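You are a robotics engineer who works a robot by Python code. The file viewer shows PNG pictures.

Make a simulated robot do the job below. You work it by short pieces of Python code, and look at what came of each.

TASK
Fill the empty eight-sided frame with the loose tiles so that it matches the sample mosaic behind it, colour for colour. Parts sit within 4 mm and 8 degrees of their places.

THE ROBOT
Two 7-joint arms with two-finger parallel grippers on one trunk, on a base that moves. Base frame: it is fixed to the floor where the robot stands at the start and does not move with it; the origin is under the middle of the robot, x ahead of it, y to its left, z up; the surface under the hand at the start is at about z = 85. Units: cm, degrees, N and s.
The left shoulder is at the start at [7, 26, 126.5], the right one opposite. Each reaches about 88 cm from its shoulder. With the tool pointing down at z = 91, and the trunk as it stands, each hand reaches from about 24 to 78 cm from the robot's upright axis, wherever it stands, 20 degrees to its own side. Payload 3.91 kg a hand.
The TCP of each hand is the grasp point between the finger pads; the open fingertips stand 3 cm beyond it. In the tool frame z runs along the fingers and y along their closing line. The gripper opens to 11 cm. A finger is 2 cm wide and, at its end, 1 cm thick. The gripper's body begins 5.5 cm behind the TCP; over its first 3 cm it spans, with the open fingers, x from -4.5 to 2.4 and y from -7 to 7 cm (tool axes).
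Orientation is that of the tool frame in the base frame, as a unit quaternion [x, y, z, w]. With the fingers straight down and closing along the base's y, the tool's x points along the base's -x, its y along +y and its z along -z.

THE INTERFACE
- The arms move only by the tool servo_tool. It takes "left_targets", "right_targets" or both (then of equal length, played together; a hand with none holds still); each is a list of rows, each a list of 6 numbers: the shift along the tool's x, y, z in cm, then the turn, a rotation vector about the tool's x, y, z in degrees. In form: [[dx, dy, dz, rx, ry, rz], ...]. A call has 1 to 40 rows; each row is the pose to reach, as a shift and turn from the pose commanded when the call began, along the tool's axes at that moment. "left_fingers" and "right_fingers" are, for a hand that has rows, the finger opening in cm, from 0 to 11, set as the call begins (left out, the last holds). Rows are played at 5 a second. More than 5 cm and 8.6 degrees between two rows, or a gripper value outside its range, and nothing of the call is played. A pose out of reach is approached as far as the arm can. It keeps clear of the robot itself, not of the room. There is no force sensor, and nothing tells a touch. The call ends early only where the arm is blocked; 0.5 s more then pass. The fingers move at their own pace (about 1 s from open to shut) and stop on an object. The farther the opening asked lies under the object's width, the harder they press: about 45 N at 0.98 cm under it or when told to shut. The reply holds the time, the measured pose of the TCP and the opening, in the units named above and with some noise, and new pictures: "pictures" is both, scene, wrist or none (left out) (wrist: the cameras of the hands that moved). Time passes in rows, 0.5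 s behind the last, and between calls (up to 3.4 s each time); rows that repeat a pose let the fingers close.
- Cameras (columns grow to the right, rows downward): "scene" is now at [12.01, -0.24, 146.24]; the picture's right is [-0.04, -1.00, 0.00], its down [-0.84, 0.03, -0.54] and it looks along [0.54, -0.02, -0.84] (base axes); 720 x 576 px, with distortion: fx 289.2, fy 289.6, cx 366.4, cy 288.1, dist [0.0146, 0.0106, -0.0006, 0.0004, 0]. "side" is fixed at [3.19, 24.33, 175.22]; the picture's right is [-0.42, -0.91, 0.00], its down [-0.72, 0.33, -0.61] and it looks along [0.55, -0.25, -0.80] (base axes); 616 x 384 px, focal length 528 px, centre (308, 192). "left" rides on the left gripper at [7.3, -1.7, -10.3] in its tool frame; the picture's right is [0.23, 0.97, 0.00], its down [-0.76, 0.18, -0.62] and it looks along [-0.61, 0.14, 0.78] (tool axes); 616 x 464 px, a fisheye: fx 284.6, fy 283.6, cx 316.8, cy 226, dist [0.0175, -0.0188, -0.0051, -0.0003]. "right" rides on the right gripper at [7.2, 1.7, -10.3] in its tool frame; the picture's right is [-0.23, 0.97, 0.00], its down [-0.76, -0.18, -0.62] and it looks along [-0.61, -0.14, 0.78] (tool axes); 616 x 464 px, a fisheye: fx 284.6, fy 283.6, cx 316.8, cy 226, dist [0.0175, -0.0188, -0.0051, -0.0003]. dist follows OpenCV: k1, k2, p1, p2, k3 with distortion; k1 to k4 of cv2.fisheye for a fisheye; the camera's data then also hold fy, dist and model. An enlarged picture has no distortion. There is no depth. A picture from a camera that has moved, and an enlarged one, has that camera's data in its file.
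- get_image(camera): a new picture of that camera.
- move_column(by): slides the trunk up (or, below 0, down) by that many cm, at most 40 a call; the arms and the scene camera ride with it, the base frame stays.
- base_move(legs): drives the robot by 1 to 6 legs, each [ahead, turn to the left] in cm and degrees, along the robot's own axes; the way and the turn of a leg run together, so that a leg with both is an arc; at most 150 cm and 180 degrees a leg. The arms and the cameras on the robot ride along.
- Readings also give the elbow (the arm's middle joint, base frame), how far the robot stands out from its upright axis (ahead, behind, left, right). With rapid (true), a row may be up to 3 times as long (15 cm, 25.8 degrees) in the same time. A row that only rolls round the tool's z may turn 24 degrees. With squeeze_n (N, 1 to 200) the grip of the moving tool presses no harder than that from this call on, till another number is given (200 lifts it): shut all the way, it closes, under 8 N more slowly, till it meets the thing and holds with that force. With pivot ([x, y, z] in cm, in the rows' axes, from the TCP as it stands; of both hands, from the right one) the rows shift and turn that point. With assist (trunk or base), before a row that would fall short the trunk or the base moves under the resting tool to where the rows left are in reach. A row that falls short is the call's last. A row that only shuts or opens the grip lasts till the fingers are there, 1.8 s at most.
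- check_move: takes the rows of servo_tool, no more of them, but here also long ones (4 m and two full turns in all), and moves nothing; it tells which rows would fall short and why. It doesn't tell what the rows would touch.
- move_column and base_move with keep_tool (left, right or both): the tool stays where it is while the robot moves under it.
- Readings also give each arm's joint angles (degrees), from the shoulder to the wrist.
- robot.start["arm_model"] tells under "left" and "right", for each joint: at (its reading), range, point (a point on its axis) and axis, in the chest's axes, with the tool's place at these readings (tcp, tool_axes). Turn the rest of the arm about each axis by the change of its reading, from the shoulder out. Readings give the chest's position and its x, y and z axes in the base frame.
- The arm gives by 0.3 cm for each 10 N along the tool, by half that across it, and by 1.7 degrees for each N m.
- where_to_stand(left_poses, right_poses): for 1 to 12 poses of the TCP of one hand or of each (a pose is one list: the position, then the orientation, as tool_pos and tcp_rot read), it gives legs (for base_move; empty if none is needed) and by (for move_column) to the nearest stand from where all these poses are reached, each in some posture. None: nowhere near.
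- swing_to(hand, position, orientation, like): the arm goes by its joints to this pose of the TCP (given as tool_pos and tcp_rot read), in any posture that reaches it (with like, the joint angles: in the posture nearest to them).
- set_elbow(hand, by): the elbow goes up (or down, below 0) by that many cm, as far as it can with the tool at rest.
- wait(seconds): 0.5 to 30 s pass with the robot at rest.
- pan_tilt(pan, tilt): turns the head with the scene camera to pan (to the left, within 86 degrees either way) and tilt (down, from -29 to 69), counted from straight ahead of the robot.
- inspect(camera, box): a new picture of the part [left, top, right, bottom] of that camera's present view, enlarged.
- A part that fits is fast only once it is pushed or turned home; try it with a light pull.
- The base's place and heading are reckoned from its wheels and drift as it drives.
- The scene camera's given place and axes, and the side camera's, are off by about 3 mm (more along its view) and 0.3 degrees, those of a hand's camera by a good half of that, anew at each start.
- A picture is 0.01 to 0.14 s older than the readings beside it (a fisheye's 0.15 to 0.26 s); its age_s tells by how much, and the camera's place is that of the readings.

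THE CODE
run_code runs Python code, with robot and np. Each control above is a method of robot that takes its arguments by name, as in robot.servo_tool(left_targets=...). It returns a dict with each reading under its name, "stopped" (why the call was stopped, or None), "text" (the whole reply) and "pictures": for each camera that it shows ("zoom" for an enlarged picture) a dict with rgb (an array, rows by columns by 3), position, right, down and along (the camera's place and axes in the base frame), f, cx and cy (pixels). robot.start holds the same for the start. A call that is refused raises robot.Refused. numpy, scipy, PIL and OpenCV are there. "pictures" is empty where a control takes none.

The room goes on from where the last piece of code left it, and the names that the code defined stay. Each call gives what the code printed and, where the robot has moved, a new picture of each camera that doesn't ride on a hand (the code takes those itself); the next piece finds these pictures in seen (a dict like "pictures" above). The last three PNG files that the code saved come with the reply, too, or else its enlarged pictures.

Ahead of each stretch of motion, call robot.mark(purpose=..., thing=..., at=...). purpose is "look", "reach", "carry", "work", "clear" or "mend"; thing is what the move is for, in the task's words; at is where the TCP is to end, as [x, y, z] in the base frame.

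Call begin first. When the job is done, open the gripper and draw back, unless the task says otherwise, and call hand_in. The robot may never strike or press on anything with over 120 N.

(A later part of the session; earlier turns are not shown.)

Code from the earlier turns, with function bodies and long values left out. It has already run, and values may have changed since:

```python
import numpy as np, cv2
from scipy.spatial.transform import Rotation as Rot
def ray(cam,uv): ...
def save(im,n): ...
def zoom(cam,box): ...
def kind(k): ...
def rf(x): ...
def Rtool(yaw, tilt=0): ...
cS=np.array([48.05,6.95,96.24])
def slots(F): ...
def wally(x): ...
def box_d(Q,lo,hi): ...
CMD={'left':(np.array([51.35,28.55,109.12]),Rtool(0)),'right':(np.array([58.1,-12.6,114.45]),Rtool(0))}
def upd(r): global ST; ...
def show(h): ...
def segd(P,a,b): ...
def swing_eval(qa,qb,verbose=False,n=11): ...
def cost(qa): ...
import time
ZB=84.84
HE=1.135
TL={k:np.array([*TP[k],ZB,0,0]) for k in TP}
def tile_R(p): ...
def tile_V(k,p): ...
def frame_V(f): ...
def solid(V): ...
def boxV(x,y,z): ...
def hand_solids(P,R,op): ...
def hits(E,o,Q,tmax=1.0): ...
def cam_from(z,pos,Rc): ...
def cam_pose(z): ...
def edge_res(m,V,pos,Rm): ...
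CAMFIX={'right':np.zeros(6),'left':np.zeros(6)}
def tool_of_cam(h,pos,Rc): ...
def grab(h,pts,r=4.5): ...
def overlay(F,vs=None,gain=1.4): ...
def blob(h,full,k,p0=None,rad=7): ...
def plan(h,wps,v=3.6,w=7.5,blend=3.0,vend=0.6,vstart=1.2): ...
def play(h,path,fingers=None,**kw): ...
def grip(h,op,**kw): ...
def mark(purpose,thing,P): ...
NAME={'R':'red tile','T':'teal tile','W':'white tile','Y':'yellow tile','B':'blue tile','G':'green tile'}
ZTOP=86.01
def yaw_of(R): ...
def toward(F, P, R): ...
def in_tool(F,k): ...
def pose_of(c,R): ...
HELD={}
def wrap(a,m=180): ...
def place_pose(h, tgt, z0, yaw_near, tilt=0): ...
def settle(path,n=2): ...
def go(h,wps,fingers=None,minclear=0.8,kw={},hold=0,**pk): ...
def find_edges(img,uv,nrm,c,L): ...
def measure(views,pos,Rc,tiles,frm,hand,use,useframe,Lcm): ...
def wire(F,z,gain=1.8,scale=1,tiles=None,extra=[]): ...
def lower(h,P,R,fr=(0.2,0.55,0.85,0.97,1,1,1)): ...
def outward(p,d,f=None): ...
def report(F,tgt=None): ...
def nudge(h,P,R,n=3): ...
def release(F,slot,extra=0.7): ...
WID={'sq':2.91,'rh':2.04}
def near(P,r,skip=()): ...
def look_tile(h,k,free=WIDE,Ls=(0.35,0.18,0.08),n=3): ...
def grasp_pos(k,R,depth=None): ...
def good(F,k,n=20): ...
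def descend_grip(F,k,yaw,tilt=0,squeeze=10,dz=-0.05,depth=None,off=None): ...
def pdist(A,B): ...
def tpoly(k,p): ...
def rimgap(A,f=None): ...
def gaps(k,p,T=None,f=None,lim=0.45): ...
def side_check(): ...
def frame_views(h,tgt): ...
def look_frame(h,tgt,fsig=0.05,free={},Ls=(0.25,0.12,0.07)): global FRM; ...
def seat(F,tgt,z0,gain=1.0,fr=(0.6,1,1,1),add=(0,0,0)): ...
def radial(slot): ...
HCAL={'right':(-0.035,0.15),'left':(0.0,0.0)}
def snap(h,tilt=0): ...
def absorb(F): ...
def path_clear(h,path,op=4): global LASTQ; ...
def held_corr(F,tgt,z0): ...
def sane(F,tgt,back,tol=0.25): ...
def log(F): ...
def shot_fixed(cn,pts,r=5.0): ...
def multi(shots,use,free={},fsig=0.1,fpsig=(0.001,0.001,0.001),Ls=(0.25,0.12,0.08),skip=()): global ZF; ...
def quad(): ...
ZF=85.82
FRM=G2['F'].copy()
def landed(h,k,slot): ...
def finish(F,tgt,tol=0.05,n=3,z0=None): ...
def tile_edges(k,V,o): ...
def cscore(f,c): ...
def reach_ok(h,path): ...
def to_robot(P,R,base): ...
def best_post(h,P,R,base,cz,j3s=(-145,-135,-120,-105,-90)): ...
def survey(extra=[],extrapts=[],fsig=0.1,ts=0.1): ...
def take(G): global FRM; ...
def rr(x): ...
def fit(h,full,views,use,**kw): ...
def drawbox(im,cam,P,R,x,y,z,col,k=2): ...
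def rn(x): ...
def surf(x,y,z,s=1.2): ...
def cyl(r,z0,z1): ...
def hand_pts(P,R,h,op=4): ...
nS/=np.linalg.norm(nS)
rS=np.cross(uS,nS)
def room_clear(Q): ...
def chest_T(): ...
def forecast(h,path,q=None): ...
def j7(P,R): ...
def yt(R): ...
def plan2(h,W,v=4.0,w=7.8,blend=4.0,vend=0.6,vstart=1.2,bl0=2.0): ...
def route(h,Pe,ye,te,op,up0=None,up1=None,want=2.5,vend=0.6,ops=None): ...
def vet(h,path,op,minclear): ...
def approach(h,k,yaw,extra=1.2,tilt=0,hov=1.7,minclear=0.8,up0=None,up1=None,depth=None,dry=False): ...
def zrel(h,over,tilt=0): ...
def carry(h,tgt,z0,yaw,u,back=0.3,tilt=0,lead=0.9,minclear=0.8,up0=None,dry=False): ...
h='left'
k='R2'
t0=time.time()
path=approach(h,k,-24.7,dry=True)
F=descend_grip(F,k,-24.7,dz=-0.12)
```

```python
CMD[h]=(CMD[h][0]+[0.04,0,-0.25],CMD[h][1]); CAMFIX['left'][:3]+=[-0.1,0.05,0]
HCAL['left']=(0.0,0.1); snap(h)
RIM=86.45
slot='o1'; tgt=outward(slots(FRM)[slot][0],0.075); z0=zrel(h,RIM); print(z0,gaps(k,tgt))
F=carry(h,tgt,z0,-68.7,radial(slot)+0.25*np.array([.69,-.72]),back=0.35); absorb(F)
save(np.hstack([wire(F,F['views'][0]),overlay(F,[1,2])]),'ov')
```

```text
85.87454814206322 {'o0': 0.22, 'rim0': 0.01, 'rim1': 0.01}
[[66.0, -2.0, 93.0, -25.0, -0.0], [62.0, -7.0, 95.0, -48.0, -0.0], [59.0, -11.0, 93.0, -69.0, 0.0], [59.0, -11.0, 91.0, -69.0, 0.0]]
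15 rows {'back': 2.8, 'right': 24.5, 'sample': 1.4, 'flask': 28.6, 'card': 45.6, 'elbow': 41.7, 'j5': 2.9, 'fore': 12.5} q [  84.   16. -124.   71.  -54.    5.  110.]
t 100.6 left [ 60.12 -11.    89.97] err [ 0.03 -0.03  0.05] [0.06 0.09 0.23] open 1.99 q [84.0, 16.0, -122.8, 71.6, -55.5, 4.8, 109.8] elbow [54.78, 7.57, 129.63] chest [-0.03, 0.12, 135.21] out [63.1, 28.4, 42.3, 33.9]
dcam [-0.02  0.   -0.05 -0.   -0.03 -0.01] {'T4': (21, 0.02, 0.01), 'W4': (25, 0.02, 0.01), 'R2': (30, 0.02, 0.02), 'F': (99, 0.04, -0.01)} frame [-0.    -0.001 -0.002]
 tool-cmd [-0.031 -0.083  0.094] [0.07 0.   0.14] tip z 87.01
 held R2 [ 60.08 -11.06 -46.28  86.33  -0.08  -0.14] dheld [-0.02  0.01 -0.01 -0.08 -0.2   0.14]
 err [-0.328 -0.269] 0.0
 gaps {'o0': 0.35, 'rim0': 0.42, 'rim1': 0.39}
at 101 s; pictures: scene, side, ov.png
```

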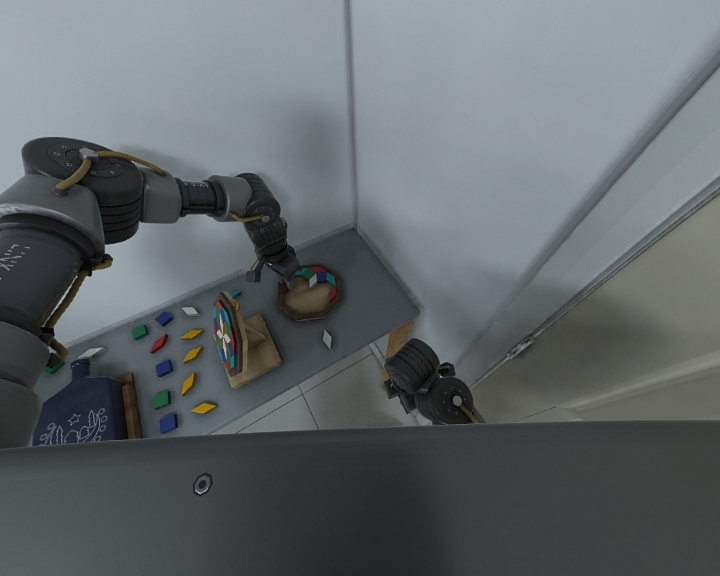

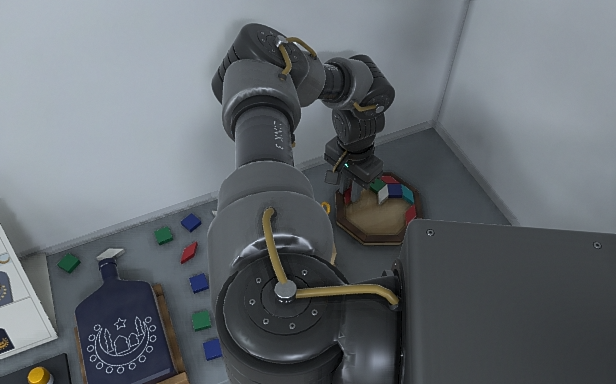

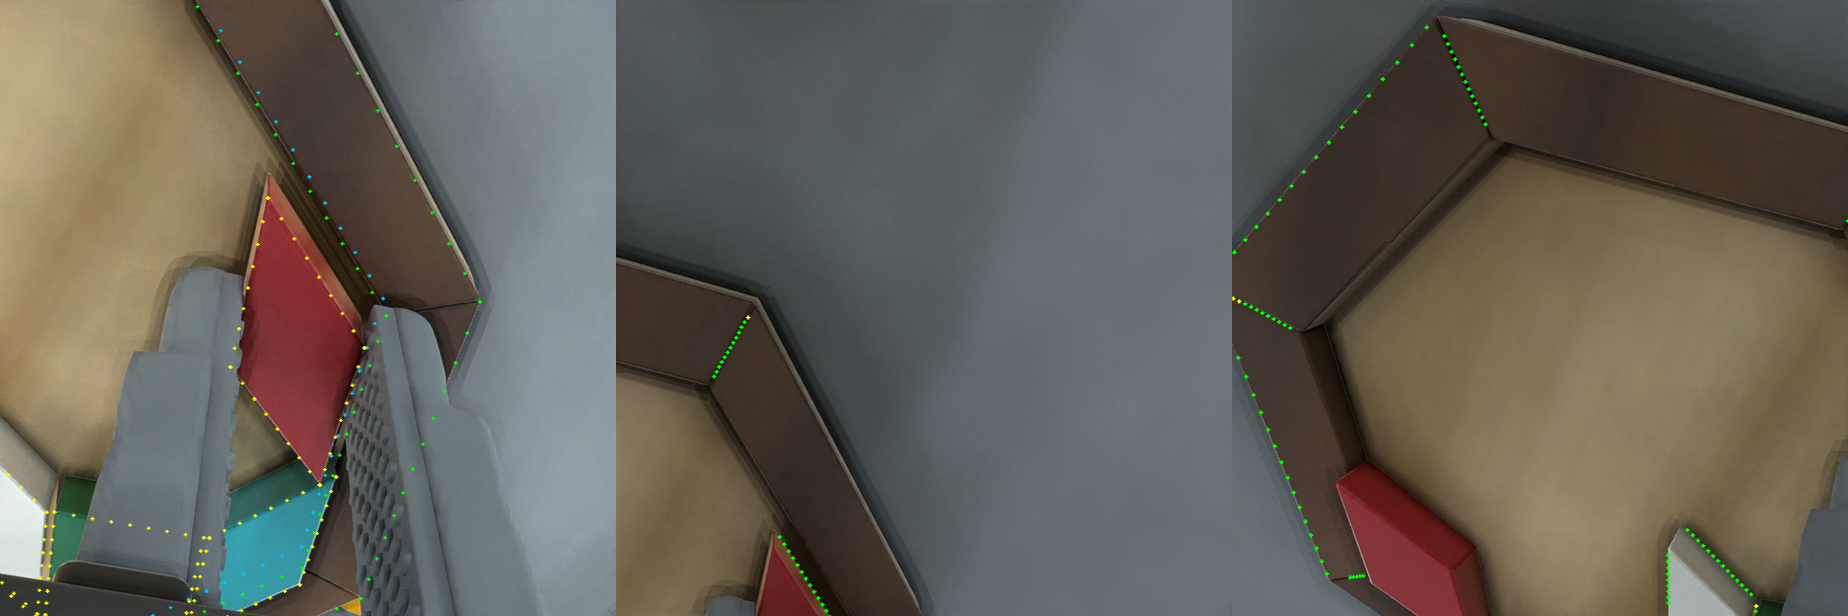

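```python
F=seat(F,tgt,z0+0.03); F=finish(F,tgt,tol=0.06,n=2); e=np.linalg.norm(F['T'][k][:2]-tgt[:2]); o1=wire(F,F['views'][0])
if e<0.09:
    absorb(F); release(F,slot); F=landed(h,k,slot); o1=wire(F,F['views'][0])
    k='T1'; F=approach(h,k,-76,extra=1.1); o1=np.hstack([o1,overlay(F,[0])])
save(o1,'ov')
```

```text
step [ 0.328  0.269 -0.425] 0.0
dcam [ 0.03  0.2  -0.09 -0.04  0.03  0.03] {'T4': (20, 0.03, -0.03), 'G4': (1, 0.01, 0.01), 'W4': (26, 0.02, 0.01), 'R2': (16, 0.02, 0.01), 'F': (75, 0.03, 0.01)} frame [ 0.  0. -0.]
 tool-cmd [-0.112 -0.042  0.144] [-0.   -0.16  0.06] tip z 86.64
 held R2 [ 60.34 -10.76 -46.23  85.95  -0.25  -0.27] dheld [-0.03  0.01 -0.01 -0.01 -0.27  0.01]
 err [-0.071  0.028] 0.06
 gaps {'o0': 0.23, 'rim0': 0.07, 'rim1': 0.02}
step [ 0.071 -0.028  0.   ] 0.0
dcam [ 0.03  0.19 -0.09 -0.01  0.01  0.04] {'T4': (20, 0.04, -0.03), 'G4': (1, 0.02, 0.02), 'W4': (26, 0.02, 0.01), 'R2': (16, 0.02, 0.01), 'F': (75, 0.03, -0.01)} frame [ 0.     0.    -0.001]
 tool-cmd [-0.183 -0.014  0.14 ] [-0.01 -0.16  0.06] tip z 86.63
 held R2 [ 60.34 -10.76 -46.23  85.95  -0.25  -0.27] dheld [-0.03  0.01 -0.01 -0.01 -0.27  0.01]
 err [-0.071  0.027] 0.05
 gaps {'o0': 0.23, 'rim0': 0.07, 'rim1': 0.02}
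contact
landed R2 [-0.04 -0.03 -0.4 ] (28, 0.01, -0.0) vs slot [-0.06  0.05] {'o0': 0.27, 'rim0': 0.12, 'rim1': 0.05}
[[60.0, -11.0, 93.0, -69.0, 0.0], [64.0, -3.0, 95.0, -73.0, 0.0], [66.0, 4.0, 93.0, -76.0, 0.0], [66.0, 4.0, 90.0, -76.0, 0.0]]
12 rows {'back': 1.8, 'right': 25.2, 'sample': 2.1, 'flask': 20.9, 'card': 36.5, 'elbow': 42.2, 'j5': 3.1, 'fore': 11.4} q [  88.   34. -130.   79.  -49.    6.   91.]
t 105.3 left [65.88  3.91 90.08] err [ 0.03  0.1  -0.18] [0.05 0.25 0.22] open 3.09 q [84.9, 35.0, -125.0, 77.1, -52.0, 4.0, 88.6] elbow [56.74, 20.39, 131.04] chest [0.03, -0.04, 135.6] out [61.0, 28.4, 54.0, 34.0]
dcam [-0.03  0.14 -0.1   0.01  0.01  0.03] {'T1': (42, 0.02, -0.01), 'T2': (56, 0.04, 0.03), 'W2': (56, 0.05, 0.05)} frame [0. 0. 0.]
 tool-cmd [-0.033  0.104 -0.205] [-0.05  0.07  0.05] tip z 87.06
 tile moved [-0.01  0.05 -0.4 ]
at 105 s; pictures: scene, side, ov.png
```

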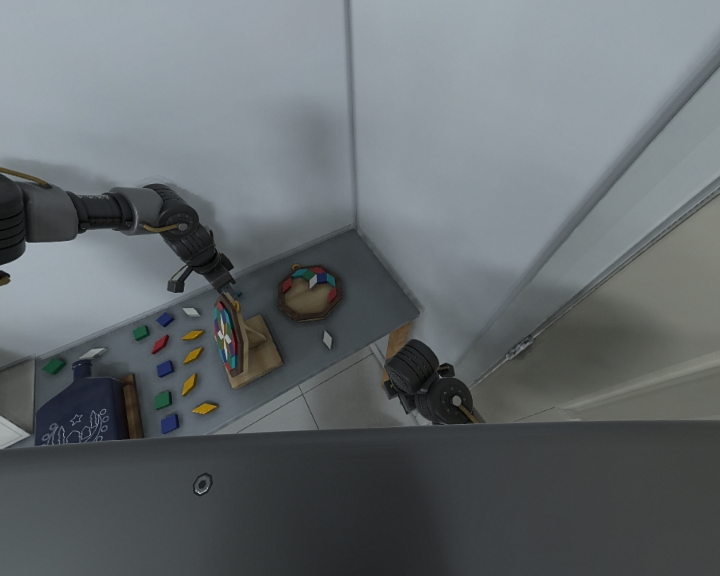

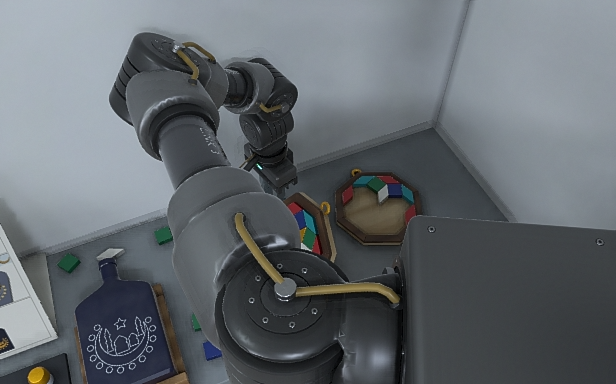

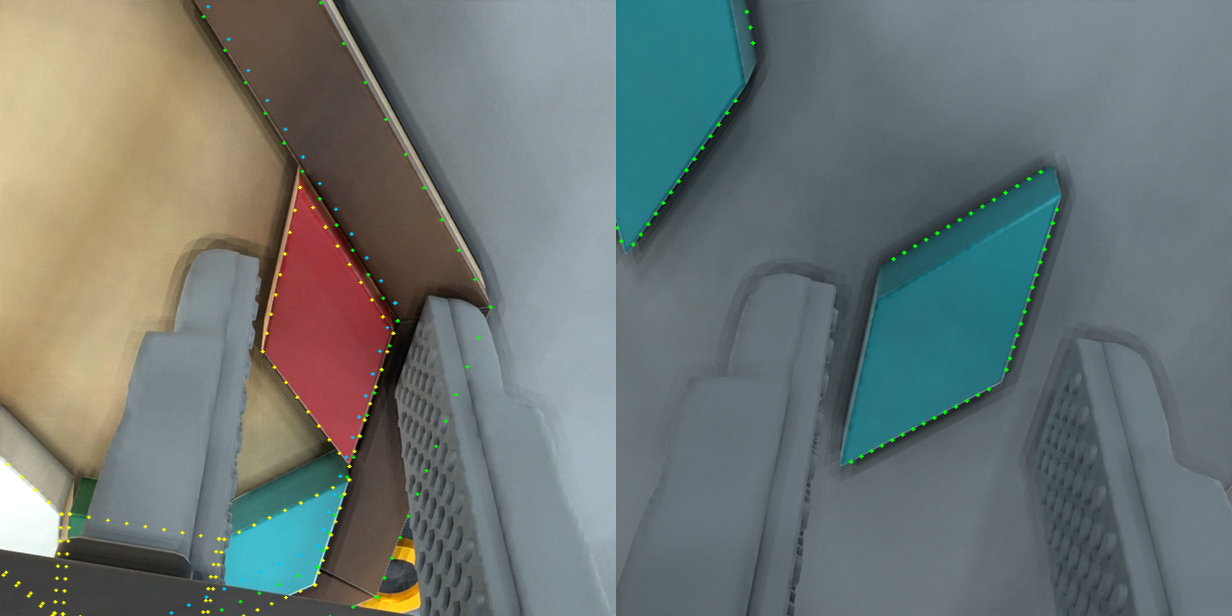

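```python
TL['R2'][:2]+=[0.02,0.015]
F=descend_grip(F,k,-76,dz=-0.08); snap(h)
slot='o2'; tgt=outward(slots(FRM)[slot][0],0.08); z0=zrel(h,RIM)+0.03; print(z0,gaps(k,tgt))
F=carry(h,tgt,z0,-158.7,radial(slot)+0.3*np.array([1,0]),back=0.4); absorb(F)
save(np.hstack([wire(F,F['views'][0]),overlay(F,[1,2])]),'ov')
```

```text
t 107.7 left [65.93  3.76 88.61] err [ 0.06 -0.   -0.07] [0.27 0.11 0.1 ] open 2.0 q [83.0, 33.8, -125.1, 74.7, -51.1, 3.8, 87.5] elbow [56.42, 19.55, 129.95] chest [0.03, -0.05, 135.6] out [61.1, 28.4, 53.3, 34.0]
dcam [ 0.11  0.12 -0.13  0.05 -0.02 -0.  ] {'T1': (29, 0.02, 0.01), 'T2': (56, 0.04, 0.03), 'W2': (42, 0.02, 0.01)} frame [0. 0. 0.]
 tool-cmd [ 0.063  0.056 -0.048] [ 0.37 -0.02  0.08] tip z 85.64
 in hand [-0.03   0.032  3.225] [157.51  -0.2   -0.39] depth 0.37
85.88 {'o1': 0.13, 'rim1': 0.01, 'rim2': 0.01}
[[66.0, 4.0, 93.0, -76.0, -0.0], [64.0, -3.0, 95.0, -109.0, -0.0], [55.0, -10.0, 93.0, -159.0, 0.0], [55.0, -10.0, 91.0, -159.0, 0.0]]
20 rows {'back': 1.7, 'right': 24.8, 'sample': 2.2, 'flask': 20.9, 'card': 36.5, 'elbow': 41.2, 'j5': 2.8, 'fore': 10.2} q [  90.   16. -135.   87.  -45.    2.   33.]
t 111.8 left [55.55 -8.95 90.24] err [-0.02  0.14  0.17] [-0.02  0.11 -0.02] open 2.0 q [85.6, 19.0, -125.0, 85.6, -53.4, -1.4, 28.2] elbow [55.33, 9.7, 130.71] chest [0.07, 0.07, 135.52] out [58.7, 28.4, 44.1, 33.9]
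dcam [ 0.2  -0.07  0.07 -0.08  0.03  0.17] {'R2': (28, 0.02, -0.01), 'W4': (42, 0.02, -0.01), 'T4': (36, 0.03, -0.03), 'G4': (42, 0.04, 0.03), 'B4': (28, 0.04, 0.03), 'T1': (31, 0.02, 0.0), 'F': (84, 0.09, -0.07)} frame [-0.002 -0.    -0.009]
 tool-cmd [ 0.11  -0.021  0.182] [-0.09  0.21  0.01] tip z 87.25
 held T1 [55.65 -9.14 -1.38 86.47 -0.01  0.11] dheld [ 0.01  0.02 -0.    0.04  0.13  0.11]
 err [-0.014 -0.445] -0.09
 gaps {'o1': 0.28, 'rim1': 0.42, 'rim2': 0.41}
at 112 s; pictures: scene, side, ov.png
```

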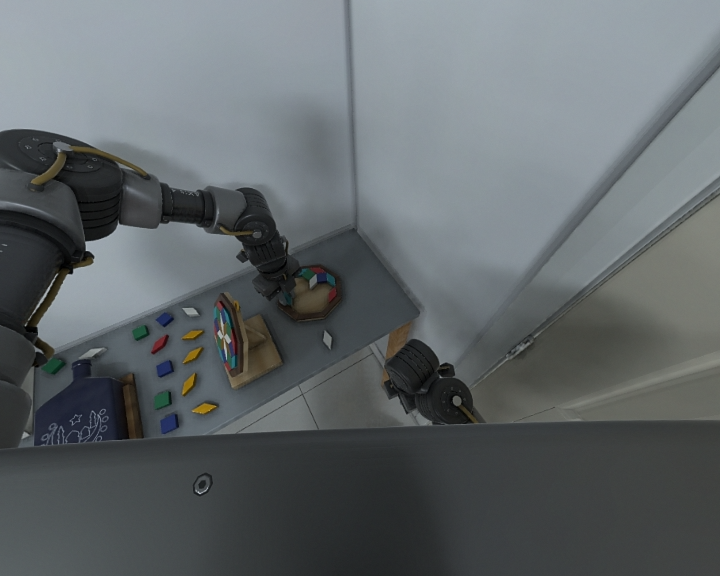

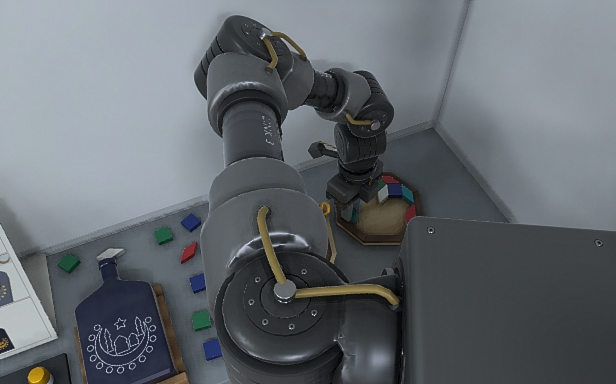

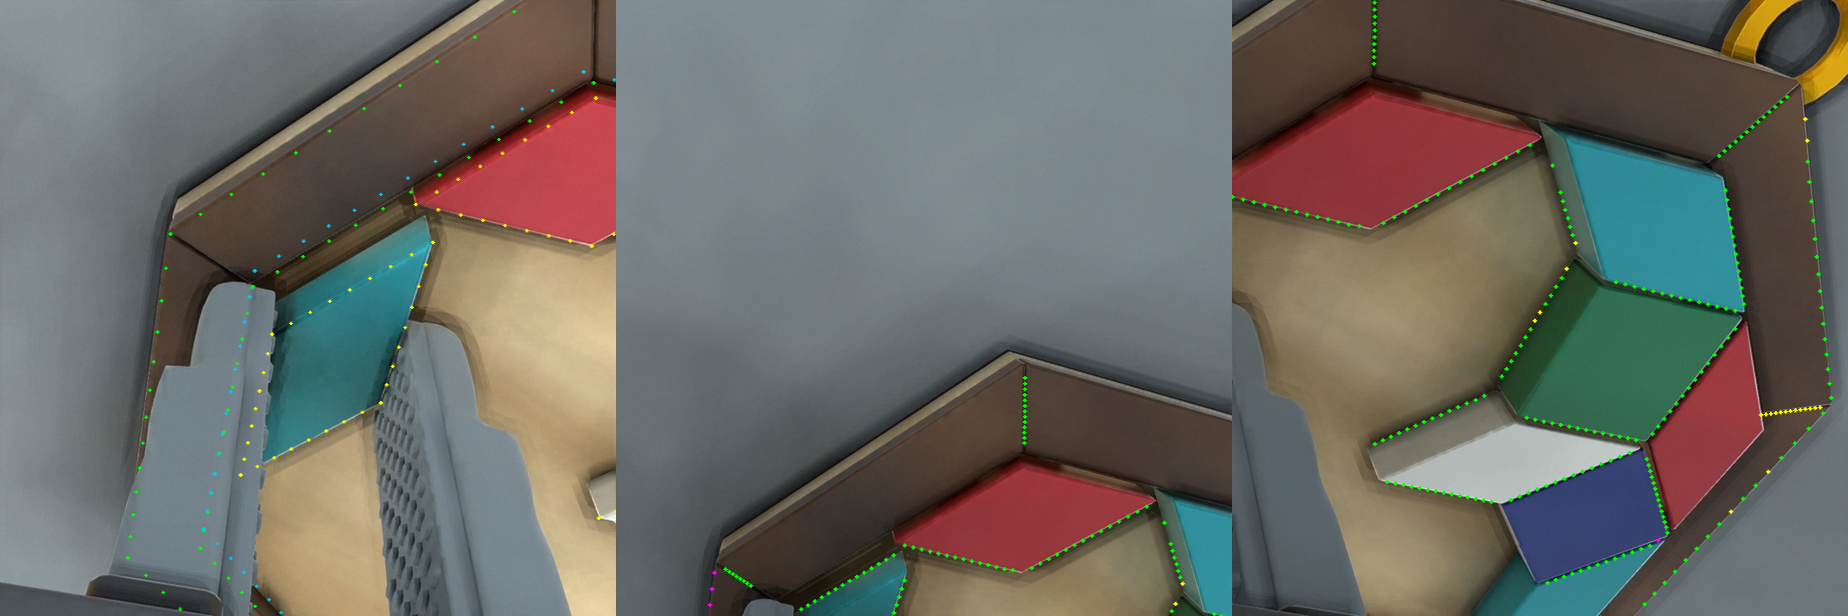

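```python
def finish(F,tgt,tol=0.06,n=2,z0=None):
    h=F['h']; k=HELD[h][0]
    for i in range(n):
        e=F['T'][k][:2]-tgt[:2]
        if np.linalg.norm(e)<tol: break
        F=seat(F,tgt,F['T'][k][3] if z0 is None else z0,fr=(1,1,1),add=np.r_[-0.05*e/np.linalg.norm(e),0])
    return F
HCAL['left']=(0.02,0.1)
F=seat(F,tgt,z0); F=finish(F,tgt,tol=0.07,n=1); e=np.linalg.norm(F['T'][k][:2]-tgt[:2]); o1=wire(F,F['views'][0])
if e<0.09:
    absorb(F); release(F,slot); F=landed(h,k,slot); o1=np.hstack([o1,wire(F,F['views'][0])])
    k='T2'; path=approach(h,k,-57.7,tilt=-19,extra=1.1,depth=0.55,dry=True)
    for p,R in path[-9:]: print(p.round(1),np.round(yt(R)),room_clear(hand_pts(p,R,h,3.2)))
save(o1,'ov')
```

```text
step [ 0.014  0.445 -0.586] 0.0
dcam [ 0.11 -0.04  0.01 -0.08  0.07  0.18] {'R2': (28, 0.01, 0.0), 'W4': (42, 0.03, 0.0), 'T4': (39, 0.02, -0.02), 'G4': (42, 0.03, 0.02), 'B4': (28, 0.01, 0.01), 'T1': (17, 0.03, 0.02), 'F': (77, 0.05, -0.04)} frame [-0.001 -0.    -0.007]
 tool-cmd [-0.004 -0.031  0.219] [-0.09  0.24  0.06] tip z 86.71
 held T1 [55.54 -8.71 -1.32 85.92 -0.02  0.15] dheld [-0.01  0.02 -0.01  0.03  0.11  0.1 ]
 err [-0.131 -0.016] -0.04
 gaps {'o1': 0.24, 'rim1': 0.08, 'rim2': -0.02}
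step [0.181 0.022 0.   ] 0.0
dcam [ 0.28  0.13 -0.05 -0.01  0.03  0.27] {'R2': (28, 0.01, -0.0), 'W4': (42, 0.02, -0.0), 'T4': (38, 0.03, -0.03), 'G4': (42, 0.04, 0.03), 'B4': (28, 0.01, 0.01), 'T1': (17, 0.02, 0.02), 'F': (74, 0.04, -0.04)} frame [-0.001 -0.    -0.008]
 tool-cmd [-0.011  0.018  0.22 ] [-0.13  0.38 -0.01] tip z 86.71
 held T1 [55.7  -8.64 -1.41 85.92 -0.06  0.24] dheld [-0.01  0.02 -0.01  0.02  0.16  0.11]
 err [0.034 0.055] -0.12
 gaps {'o1': 0.15, 'rim1': -0.06, 'rim2': -0.03}
landed T1 [ 0.02 -0.01 -0.34] (28, 0.01, 0.0) vs slot [0.05 0.13] {'o1': 0.11, 'rim1': -0.06, 'rim2': -0.04}
no route with full margin; best -0.25
[[56.0, -9.0, 97.0, -159.0, 0.0], [64.0, 2.0, 100.0, -84.0, -14.0], [61.0, 5.0, 97.0, -58.0, -19.0], [61.0, 5.0, 90.0, -58.0, -19.0]]
22 rows {'back': 2.9, 'right': 26.2, 'sample': 0.6, 'flask': 22.9, 'card': 40.1, 'elbow': 44.3, 'j5': 3.2, 'fore': 11.0} q [  81.   26. -120.   68.  -74.   10.  105.]
Traceback (most recent call last):
  File "code88", line 13, in <module>
    k='T2'; path=approach(h,k,-57.7,tilt=-19,extra=1.1,depth=0.55,dry=True)
                 ~~~~~~~~^^^^^^^^^^^^^^^^^^^^^^^^^^^^^^^^^^^^^^^^^^^^^^^^^^
  File "code82", line 57, in approach
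    path,W=route(h,Ph,yaw,tilt,op,up0,up1,vend=0.4); path=settle(path,2); print(np.round(W,0).tolist()); vet(h,path,op,minclear)
                                                                                                         ~~~^^^^^^^^^^^^^^^^^^^^
  File "code82", line 53, in vet
    assert min(c.values())>=minclear,c
           ^^^^^^^^^^^^^^^^^^^^^^^^^
AssertionError: {'back': 2.9, 'right': 26.2, 'sample': 0.6, 'flask': 22.9, 'card': 40.1, 'elbow': 44.3, 'j5': 3.2, 'fore': 11.0}
at 114 s; pictures: scene, side, 627_zoom.png, 628_zoom.png, 629_zoom.png
```

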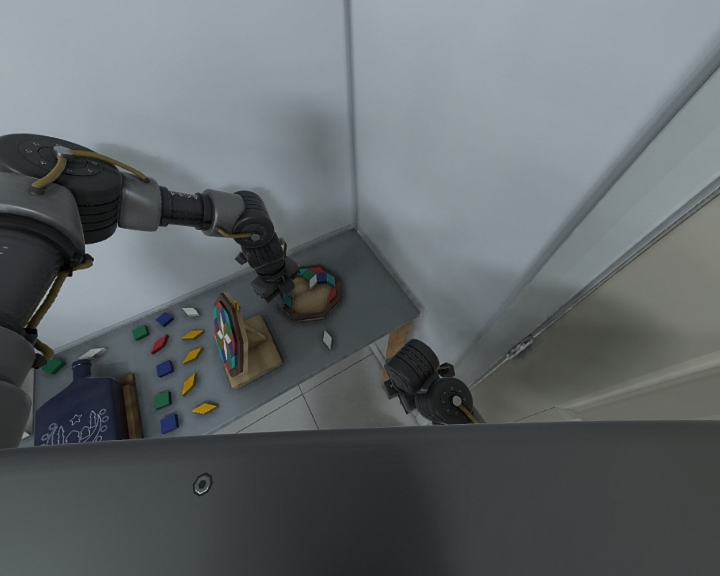

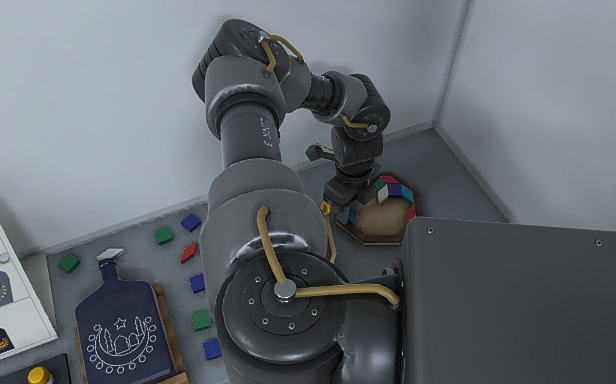

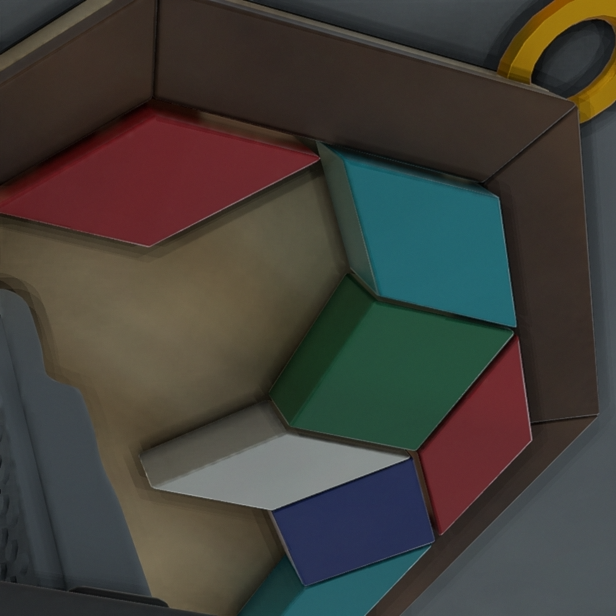

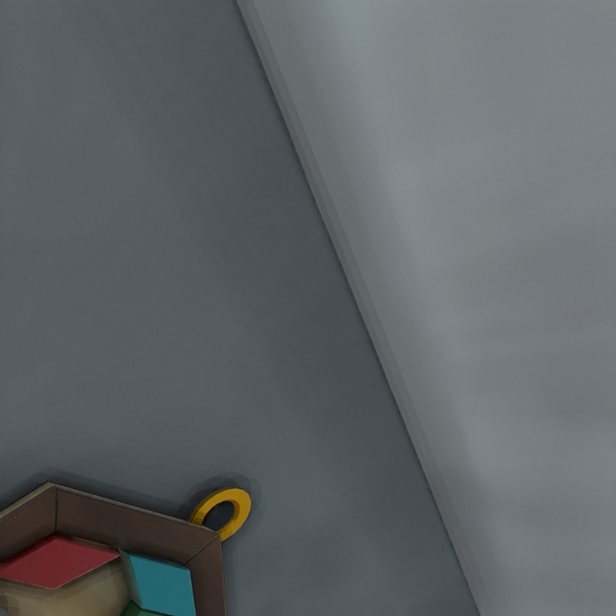

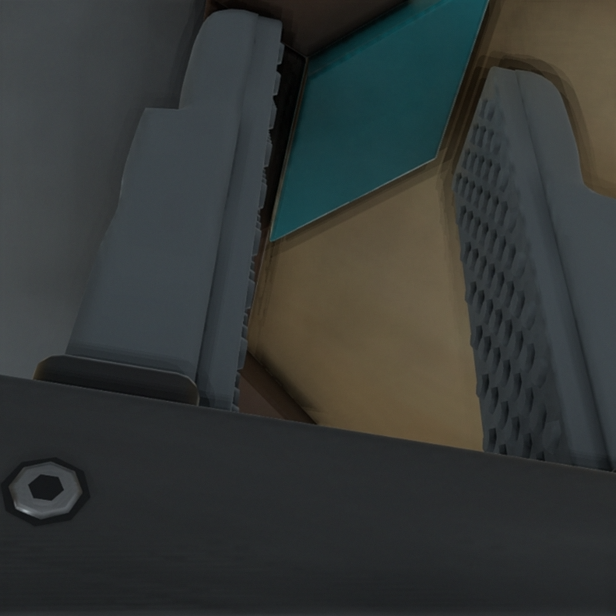

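```python
def approach(h,k,yaw,extra=1.2,tilt=0,hov=1.7,minclear=0.8,up0=None,up1=None,depth=None,dry=False,hdir=None,off=None):
    R=Rtool(yaw,tilt); Pg=grasp_pos(k,R,depth)+(0 if off is None else np.array(off)); u=np.array([0,0,1.]) if hdir is None else np.array(hdir)/hdir[2]; Ph=Pg+u*hov; op=WID[kind(k)]+extra
    path,W=route(h,Ph,yaw,tilt,op,up0,up1,vend=0.4); path=settle(path,2); print(np.round(W,0).tolist()); vet(h,path,op,minclear)
    if dry: return path
    mark('reach',NAME[k[0]],Pg); play(h,path,op); show(h)
    F=look_tile(h,k); report(F); print(' tile moved',(F['T'][k]-TL[k])[:3].round(2)); log(F); return F
k='T2'
for t in(-19,-22):
    R=Rtool(-57.7,t); Pg=grasp_pos(k,R,0.55); ax=-R.apply([0,0,1]); print(t,ax.round(2))
    for d in([0,0,0],[0,0,1.7],ax*1.8,ax*4,ax*1.8+[1,0,1],ax*1.8+[2,0,2],ax*1.8+[2,-2,2],ax*1.8+[2,-5,2]):
        Q=hand_pts(Pg+d,R,h,3.2); c=room_clear(Q); i=np.argmin([room_clear(q[None])['sample'] for q in Q[::3]]); print(np.round(d,1),c['sample'],c['back'],R.inv().apply(Q[::3][i]-Pg-d).round(1))
save(np.zeros((8,8,3),np.uint8),'n')
```

```text
-19 [ 0.17 -0.28  0.95]
[0 0 0] 1.1 2.9 [ 2.4 -4.5 -7.5]
[0.  0.  1.7] 1.0 2.9 [ 2.5 -5.6 -7.5]
[ 0.3 -0.5  1.7] 1.6 2.6 [ 2.5 -5.7 -7.5]
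[ 0.7 -1.1  3.8] 1.9 2.2 [ 2.4 -5.6 -7.5]
[ 1.3 -0.5  2.7] 1.9 1.6 [ 2.5 -5.7 -7.5]
[ 2.3 -0.5  3.7] 2.8 0.6 [ 1.  -3.1 -1.8]
[ 2.3 -2.5  3.7] 4.0 0.6 [ 8.5 -3.3 -9.5]
[ 2.3 -5.5  3.7] 3.7 0.5 [ 9.6 -3.3 -9.5]
-22 [ 0.2  -0.32  0.93]
[0 0 0] 1.4 2.2 [ 7.4 -3.3 -9.5]
[0.  0.  1.7] 1.5 2.2 [ 2.5 -5.6 -7.5]
[ 0.4 -0.6  1.7] 2.2 1.9 [ 7.4 -3.3 -9.5]
[ 0.8 -1.3  3.7] 2.5 1.4 [ 2.5 -5.6 -7.5]
[ 1.4 -0.6  2.7] 2.5 0.9 [ 2.4 -5.6 -7.5]
[ 2.4 -0.6  3.7] 3.3 -0.1 [ 1.  -3.1 -1.8]
[ 2.4 -2.6  3.7] 4.5 -0.2 [ 8.5 -3.3 -9.5]
[ 2.4 -5.6  3.7] 4.3 -0.2 [ 9.6 -3.3 -9.5]
at 114 s; pictures: n.png
```

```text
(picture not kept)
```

```python
ax=-Rtool(-57.7,-21).apply([0,0,1])
F=approach(h,k,-57.7,tilt=-21,extra=1.1,depth=0.55,up1=ax,hdir=ax,minclear=1.3)
zs_=zoom('scene',[190,230,300,340]); zd=zoom('side',[230,100,380,260])
save(np.hstack([overlay(F,[0]),cv2.resize(F['full']['rgb'],(818,616))]),'ov'); save(zs_['rgb'],'sc')
```

```text
no route with full margin; best -0.28
[[56.0, -9.0, 97.0, -159.0, 0.0], [64.0, 1.0, 108.0, -106.0, -11.0], [62.0, 3.0, 93.0, -58.0, -21.0], [62.0, 4.0, 90.0, -58.0, -21.0]]
22 rows {'back': 1.8, 'right': 26.2, 'sample': 2.0, 'flask': 23.5, 'card': 41.1, 'elbow': 44.3, 'j5': 2.5, 'fore': 10.9} q [  81.   23. -122.   63.  -75.   13.  103.]
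t 118.5 left [61.98  4.2  90.51] err [0.09 0.02 0.19] [ 0.02  0.04 -0.06] open 3.09 q [82.5, 22.3, -125.5, 63.9, -72.6, 15.4, 104.5] elbow [55.25, 11.86, 128.73] chest [0.07, 0.05, 135.47] out [64.8, 28.4, 46.4, 33.9]
dcam [ 0.03  0.13 -0.06  0.01 -0.    0.03] {'T2': (28, 0.01, 0.0), 'Y1': (42, 0.03, -0.03), 'W2': (56, 0.05, 0.05)} frame [0. 0. 0.]
 tool-cmd [0.171 0.003 0.121] [-0.01 -0.1  -0.2 ] tip z 87.44
 tile moved [ 0.01  0.02 -0.31]
at 119 s; pictures: scene, side, ov.png, sc.png
```

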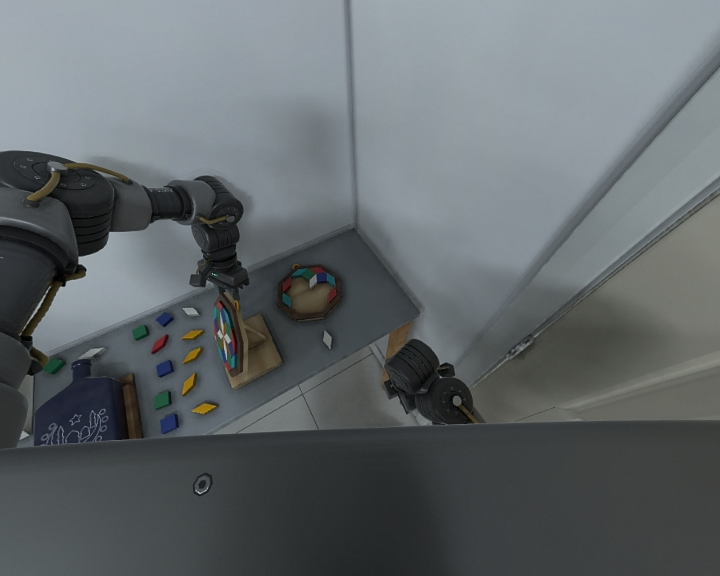

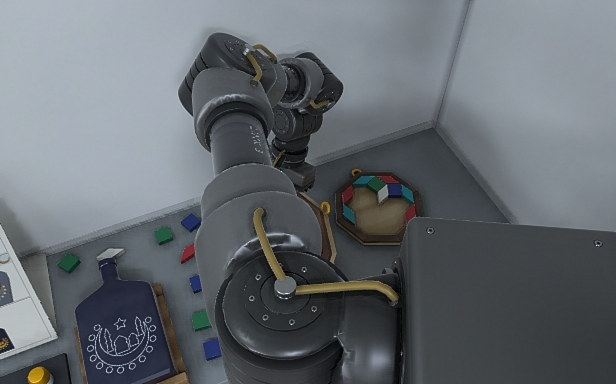

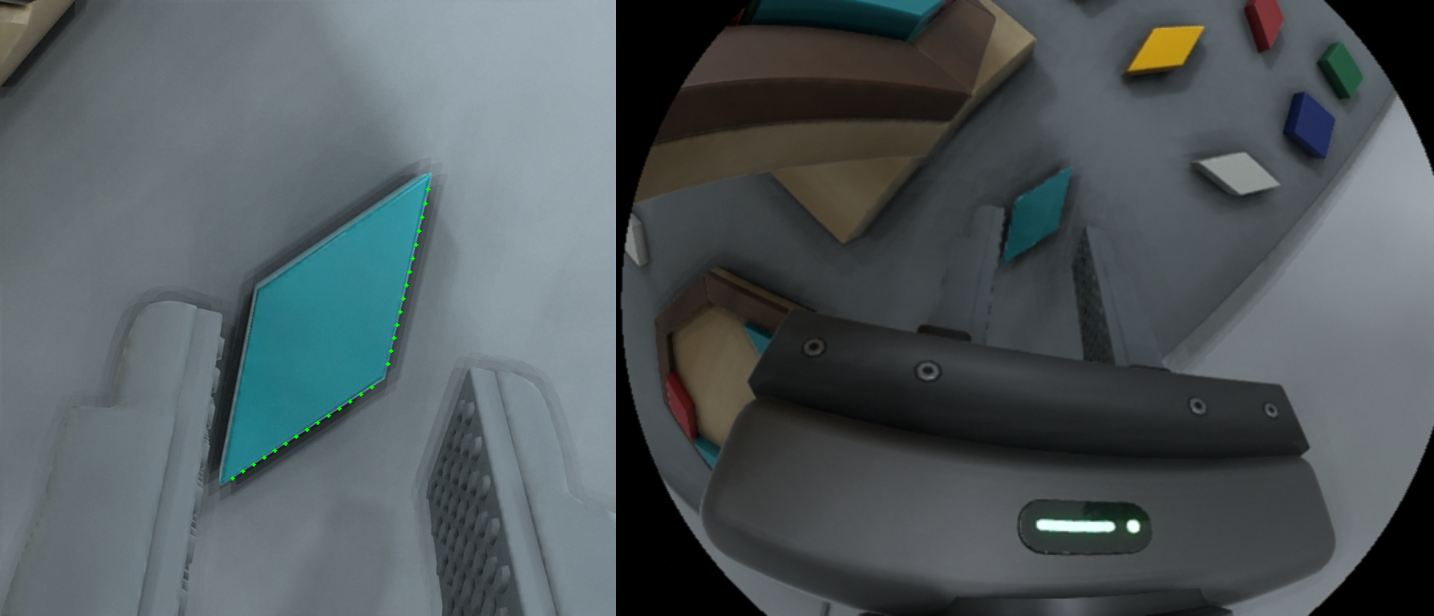

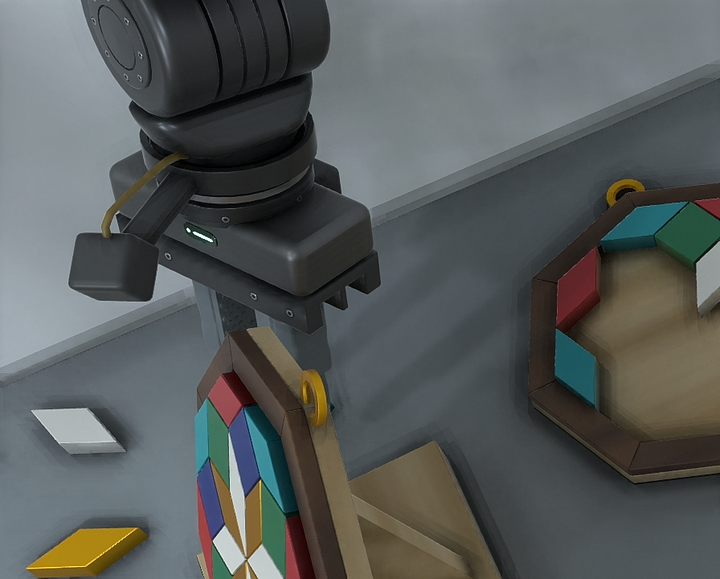

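```python
cam=cam_from(F['full'],F['pos'],F['Rc']); ex=-rS if rS[0]<0 else rS
for a,uv in((-0.6,(265,71.5)),(-2.2,(230,118))):
    d=ray(cam,np.array(uv,float)); t=((cS+a*nS-F['pos'])@nS)/(d@nS); p=F['pos']+t*d; print(a,p.round(2),'model',(cS+a*nS+9.47*ex).round(2))
def descend_grip(F,k,yaw,tilt=0,squeeze=10,dz=-0.05,depth=None,off=None):
    h=F['h']; assert good(F,k); TL[k]=np.r_[F['T'][k][:3],ZB,0,0]
    th=TL[k][2]; yaw=yaw+wrap(th-yaw,90) if kind(k)=='sq' else min([yaw+wrap(th+s-yaw) for s in(22.5,-22.5)],key=lambda a:abs(a-yaw))
    Rg=Rtool(yaw,tilt); Pg=grasp_pos(k,Rg,depth)+(0 if off is None else np.array(off)); Pc,Rc_=toward(F,Pg+[0,0,dz],Rg); mark('reach',NAME[k[0]],Pc); P0=CMD[h][0]
    if tilt: play(h,[(P0+(Pc-P0)*f,Rc_) for f in(0.3,0.7,0.95,1)])
    else: lower(h,Pc,Rc_,(0.3,0.7,0.95,1))
    grip(h,0,squeeze_n=squeeze); show(h)
    F=look_tile(h,k,free=[.15,.15,2,.02,.3,.3],Ls=(0.2,0.1,0.08)); report(F); log(F)
    c,Rr=in_tool(F,k); HELD[h]=(k,c,Rr); P,R=F['tool']; print(' in hand',c.round(3),pose_of(c,Rtool(0,tilt)*Rr)[[2,4,5]].round(2),'depth %.2f'%(ZTOP-(P+R.apply([[1,0,3],[-1,0,3]]))[:,2].min())); return F
Pc=grasp_pos(k,Rtool(-57.7,-21),0.58); print(room_clear(hand_pts(Pc,Rtool(-57.7,-21),h,3.1)))
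save(np.zeros((8,8,3),np.uint8),'n')
```

```text
-0.6 [57.28  6.5  95.53] model [57.51  6.25 95.92]
-2.2 [57.31  5.02 94.87] model [57.48  4.89 95.08]
{'back': 2.4, 'right': 33.9, 'sample': 1.3, 'flask': 22.9, 'card': 40.5}
at 119 s; pictures: n.png
```

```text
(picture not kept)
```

```python
F=descend_grip(F,k,-57.7,tilt=-21,dz=-0.03,depth=0.56,off=0.25*np.array([-.534,.845,0])); snap(h,-21); o1=overlay(F,[0])
slot='o4'; tgt=outward(slots(FRM)[slot][0],0.09); z0=zrel(h,RIM,-21)+0.03; print(z0,gaps(k,tgt))
path=carry(h,tgt,z0,-68.7,radial(slot)+0.3*np.array([0,-1]),back=0.4,tilt=-21,up0=ax,dry=True)
print([f[0].round().tolist() for f in forecast(h,path)[::5]])
save(o1,'ov')
```

```text
t 121.2 left [61.29  5.16 88.58] err [0.05 0.2  0.12] [ 0.01 -0.06  0.04] open 2.0 q [80.4, 23.4, -125.2, 64.7, -71.1, 13.5, 105.0] elbow [55.6, 12.94, 127.65] chest [0.06, 0.05, 135.47] out [63.9, 28.4, 47.1, 33.9]
dcam [ 0.07  0.04  0.08  0.03 -0.03  0.03] {'T2': (27, 0.05, 0.04), 'Y1': (56, 0.04, -0.03), 'W2': (56, 0.03, 0.03)} frame [0. 0. 0.]
 tool-cmd [0.023 0.162 0.117] [-0.08 -0.26 -0.22] tip z 85.57
 in hand [-0.524  0.057  3.186] [-21.97  -0.15   0.18] depth 0.59
86.02903570673321 {'o5': 0.18, 'rim3': 0.0, 'rim4': 0.0}
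no route with full margin; best -0.3
[[62.0, 4.0, 93.0, -58.0, -21.0], [50.0, -16.0, 93.0, -69.0, -21.0], [50.0, -16.0, 91.0, -69.0, -21.0]]
16 rows {'back': 2.2, 'right': 12.4, 'sample': 1.7, 'flask': 21.8, 'card': 40.7, 'elbow': 29.2, 'j5': 3.1, 'fore': 11.3} q [  79.   -6. -123.   54.  -77.   18.  112.]
[[82.0, 23.0, -125.0, 65.0, -72.0, 14.0, 105.0], [84.0, 9.0, -121.0, 66.0, -77.0, 15.0, 113.0], [80.0, -6.0, -123.0, 54.0, -78.0, 19.0, 111.0], [79.0, -6.0, -123.0, 54.0, -77.0, 18.0, 112.0]]
at 121 s; pictures: scene, side, ov.png
```

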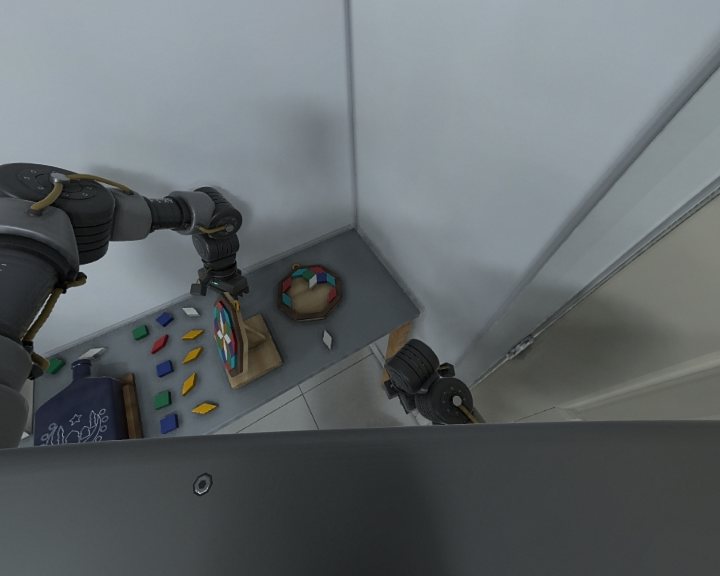

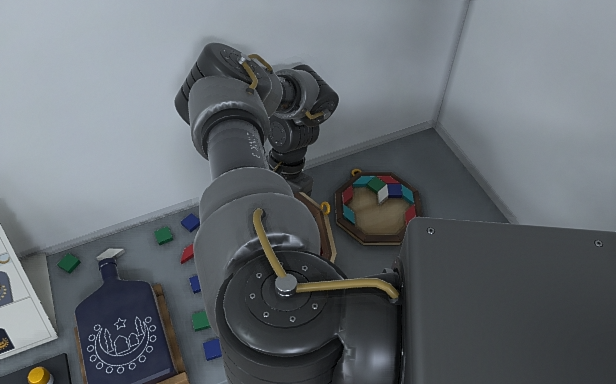

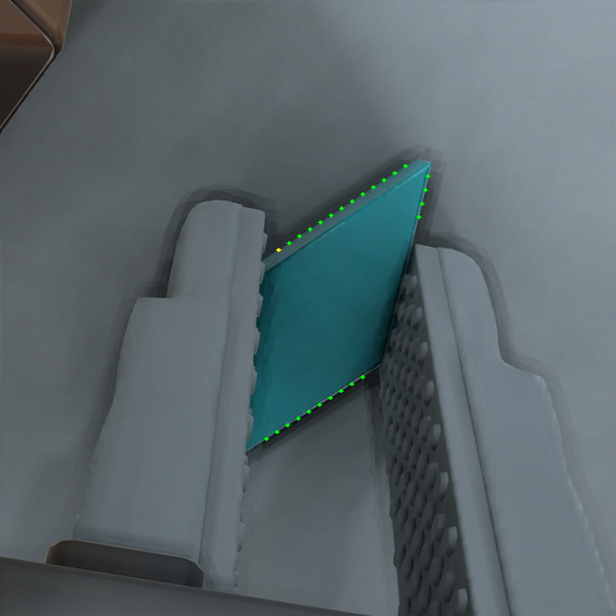

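```python
def carry(h,tgt,z0,yaw,u,back=0.3,tilt=0,lead=0.9,minclear=0.8,up0=None,dry=False,W=None):
    k=HELD[h][0]; Pt,Rt=place_pose(h,tgt,z0,yaw,tilt); d=np.r_[-np.array(u),1.0]; Pe=Pt+d*back; Pm=Pt+d*(back+lead); ye=yaw+wrap(yaw_of(Rt)-yaw,360)
    if W is None: path,W=route(h,Pm,ye,tilt,WID[kind(k)],up0,vend=0.9)
    else: W=W+[[Pm[0],Pm[1],max(93,Pm[2]+1.5),ye,tilt],[*Pm,ye,tilt]]; path=plan2(h,W,vend=0.9)
    print(np.round(W,0).tolist())
    path+=[(Pm+(Pe-Pm)*f,Rt) for f in(0.55,0.88,1,1,1)]; vet(h,path,WID[kind(k)],minclear)
    if dry: return path
    mark('carry',NAME[k[0]],Pt); play(h,path); show(h); F=look_frame(h,tgt); report(F,tgt); print(' gaps',gaps(k,F['T'][k],F['T'])); return F
HCAL['left']=(0.03,0.15); snap(h,-21)
P0=CMD[h][0]; W=[[*(P0+ax*3.5),-57.7,-21],[61,-5,93,-62,-21]]
path=carry(h,tgt,z0,-68.7,radial(slot)+0.3*np.array([0,-1]),back=0.4,tilt=-21,W=W,dry=True); print([room_clear(hand_pts(p,R,h,2))['sample'] for p,R in path])
F=carry(h,tgt,z0,-68.7,radial(slot)+0.3*np.array([0,-1]),back=0.4,tilt=-21,W=W); absorb(F)
save(np.hstack([wire(F,F['views'][0]),overlay(F,[0,1])]),'ov')
```

```text
[[62.0, 4.0, 92.0, -58.0, -21.0], [61.0, -5.0, 93.0, -62.0, -21.0], [50.0, -16.0, 93.0, -69.0, -21.0], [50.0, -16.0, 91.0, -69.0, -21.0]]
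16 rows {'back': 2.2, 'right': 12.4, 'sample': 1.7, 'flask': 21.8, 'card': 40.7, 'elbow': 29.2, 'j5': 3.2, 'fore': 11.3} q [  79.   -6. -123.   54.  -77.   18.  112.]
[1.7, 2.4, 2.5, 4.1, 4.7, 5.5, 7.0, 8.0, 9.2, 10.0, 10.1, 10.2, 10.4, 10.4, 10.4, 10.4]
[[62.0, 4.0, 92.0, -58.0, -21.0], [61.0, -5.0, 93.0, -62.0, -21.0], [50.0, -16.0, 93.0, -69.0, -21.0], [50.0, -16.0, 91.0, -69.0, -21.0]]
16 rows {'back': 2.2, 'right': 12.4, 'sample': 1.7, 'flask': 21.8, 'card': 40.7, 'elbow': 29.2, 'j5': 3.2, 'fore': 11.3} q [  79.   -6. -123.   54.  -77.   18.  112.]
t 124.5 left [ 49.37 -15.84  90.2 ] err [ 0.03 -0.02  0.04] [-0.   -0.07  0.31] open 2.0 q [81.8, -7.0, -129.0, 57.0, -72.2, 22.6, 116.3] elbow [47.34, -4.91, 128.21] chest [0.05, 0.03, 135.32] out [61.8, 28.4, 32.4, 33.9]
dcam [-0.02 -0.04  0.01 -0.08 -0.08  0.35] {'R3': (6, 0.1, 0.1), 'W4': (9, 0.04, -0.04), 'T1': (42, 0.03, -0.0), 'T2': (27, 0.07, 0.07), 'F': (83, 0.1, -0.06)} frame [ 0.     0.001 -0.012]
 tool-cmd [-0.04  -0.115  0.058] [-0.07 -0.31  0.55] tip z 87.22
 held T2 [ 49.12 -15.32 -90.46  86.5    0.38   0.09] dheld [ 0.01  0.02 -0.02  0.29  0.56 -0.19]
 err [ 0.389 -0.002] 0.83
 gaps {'o5': 0.33, 'rim3': 0.32, 'rim4': 0.36}
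at 125 s; pictures: scene, side, ov.png
```

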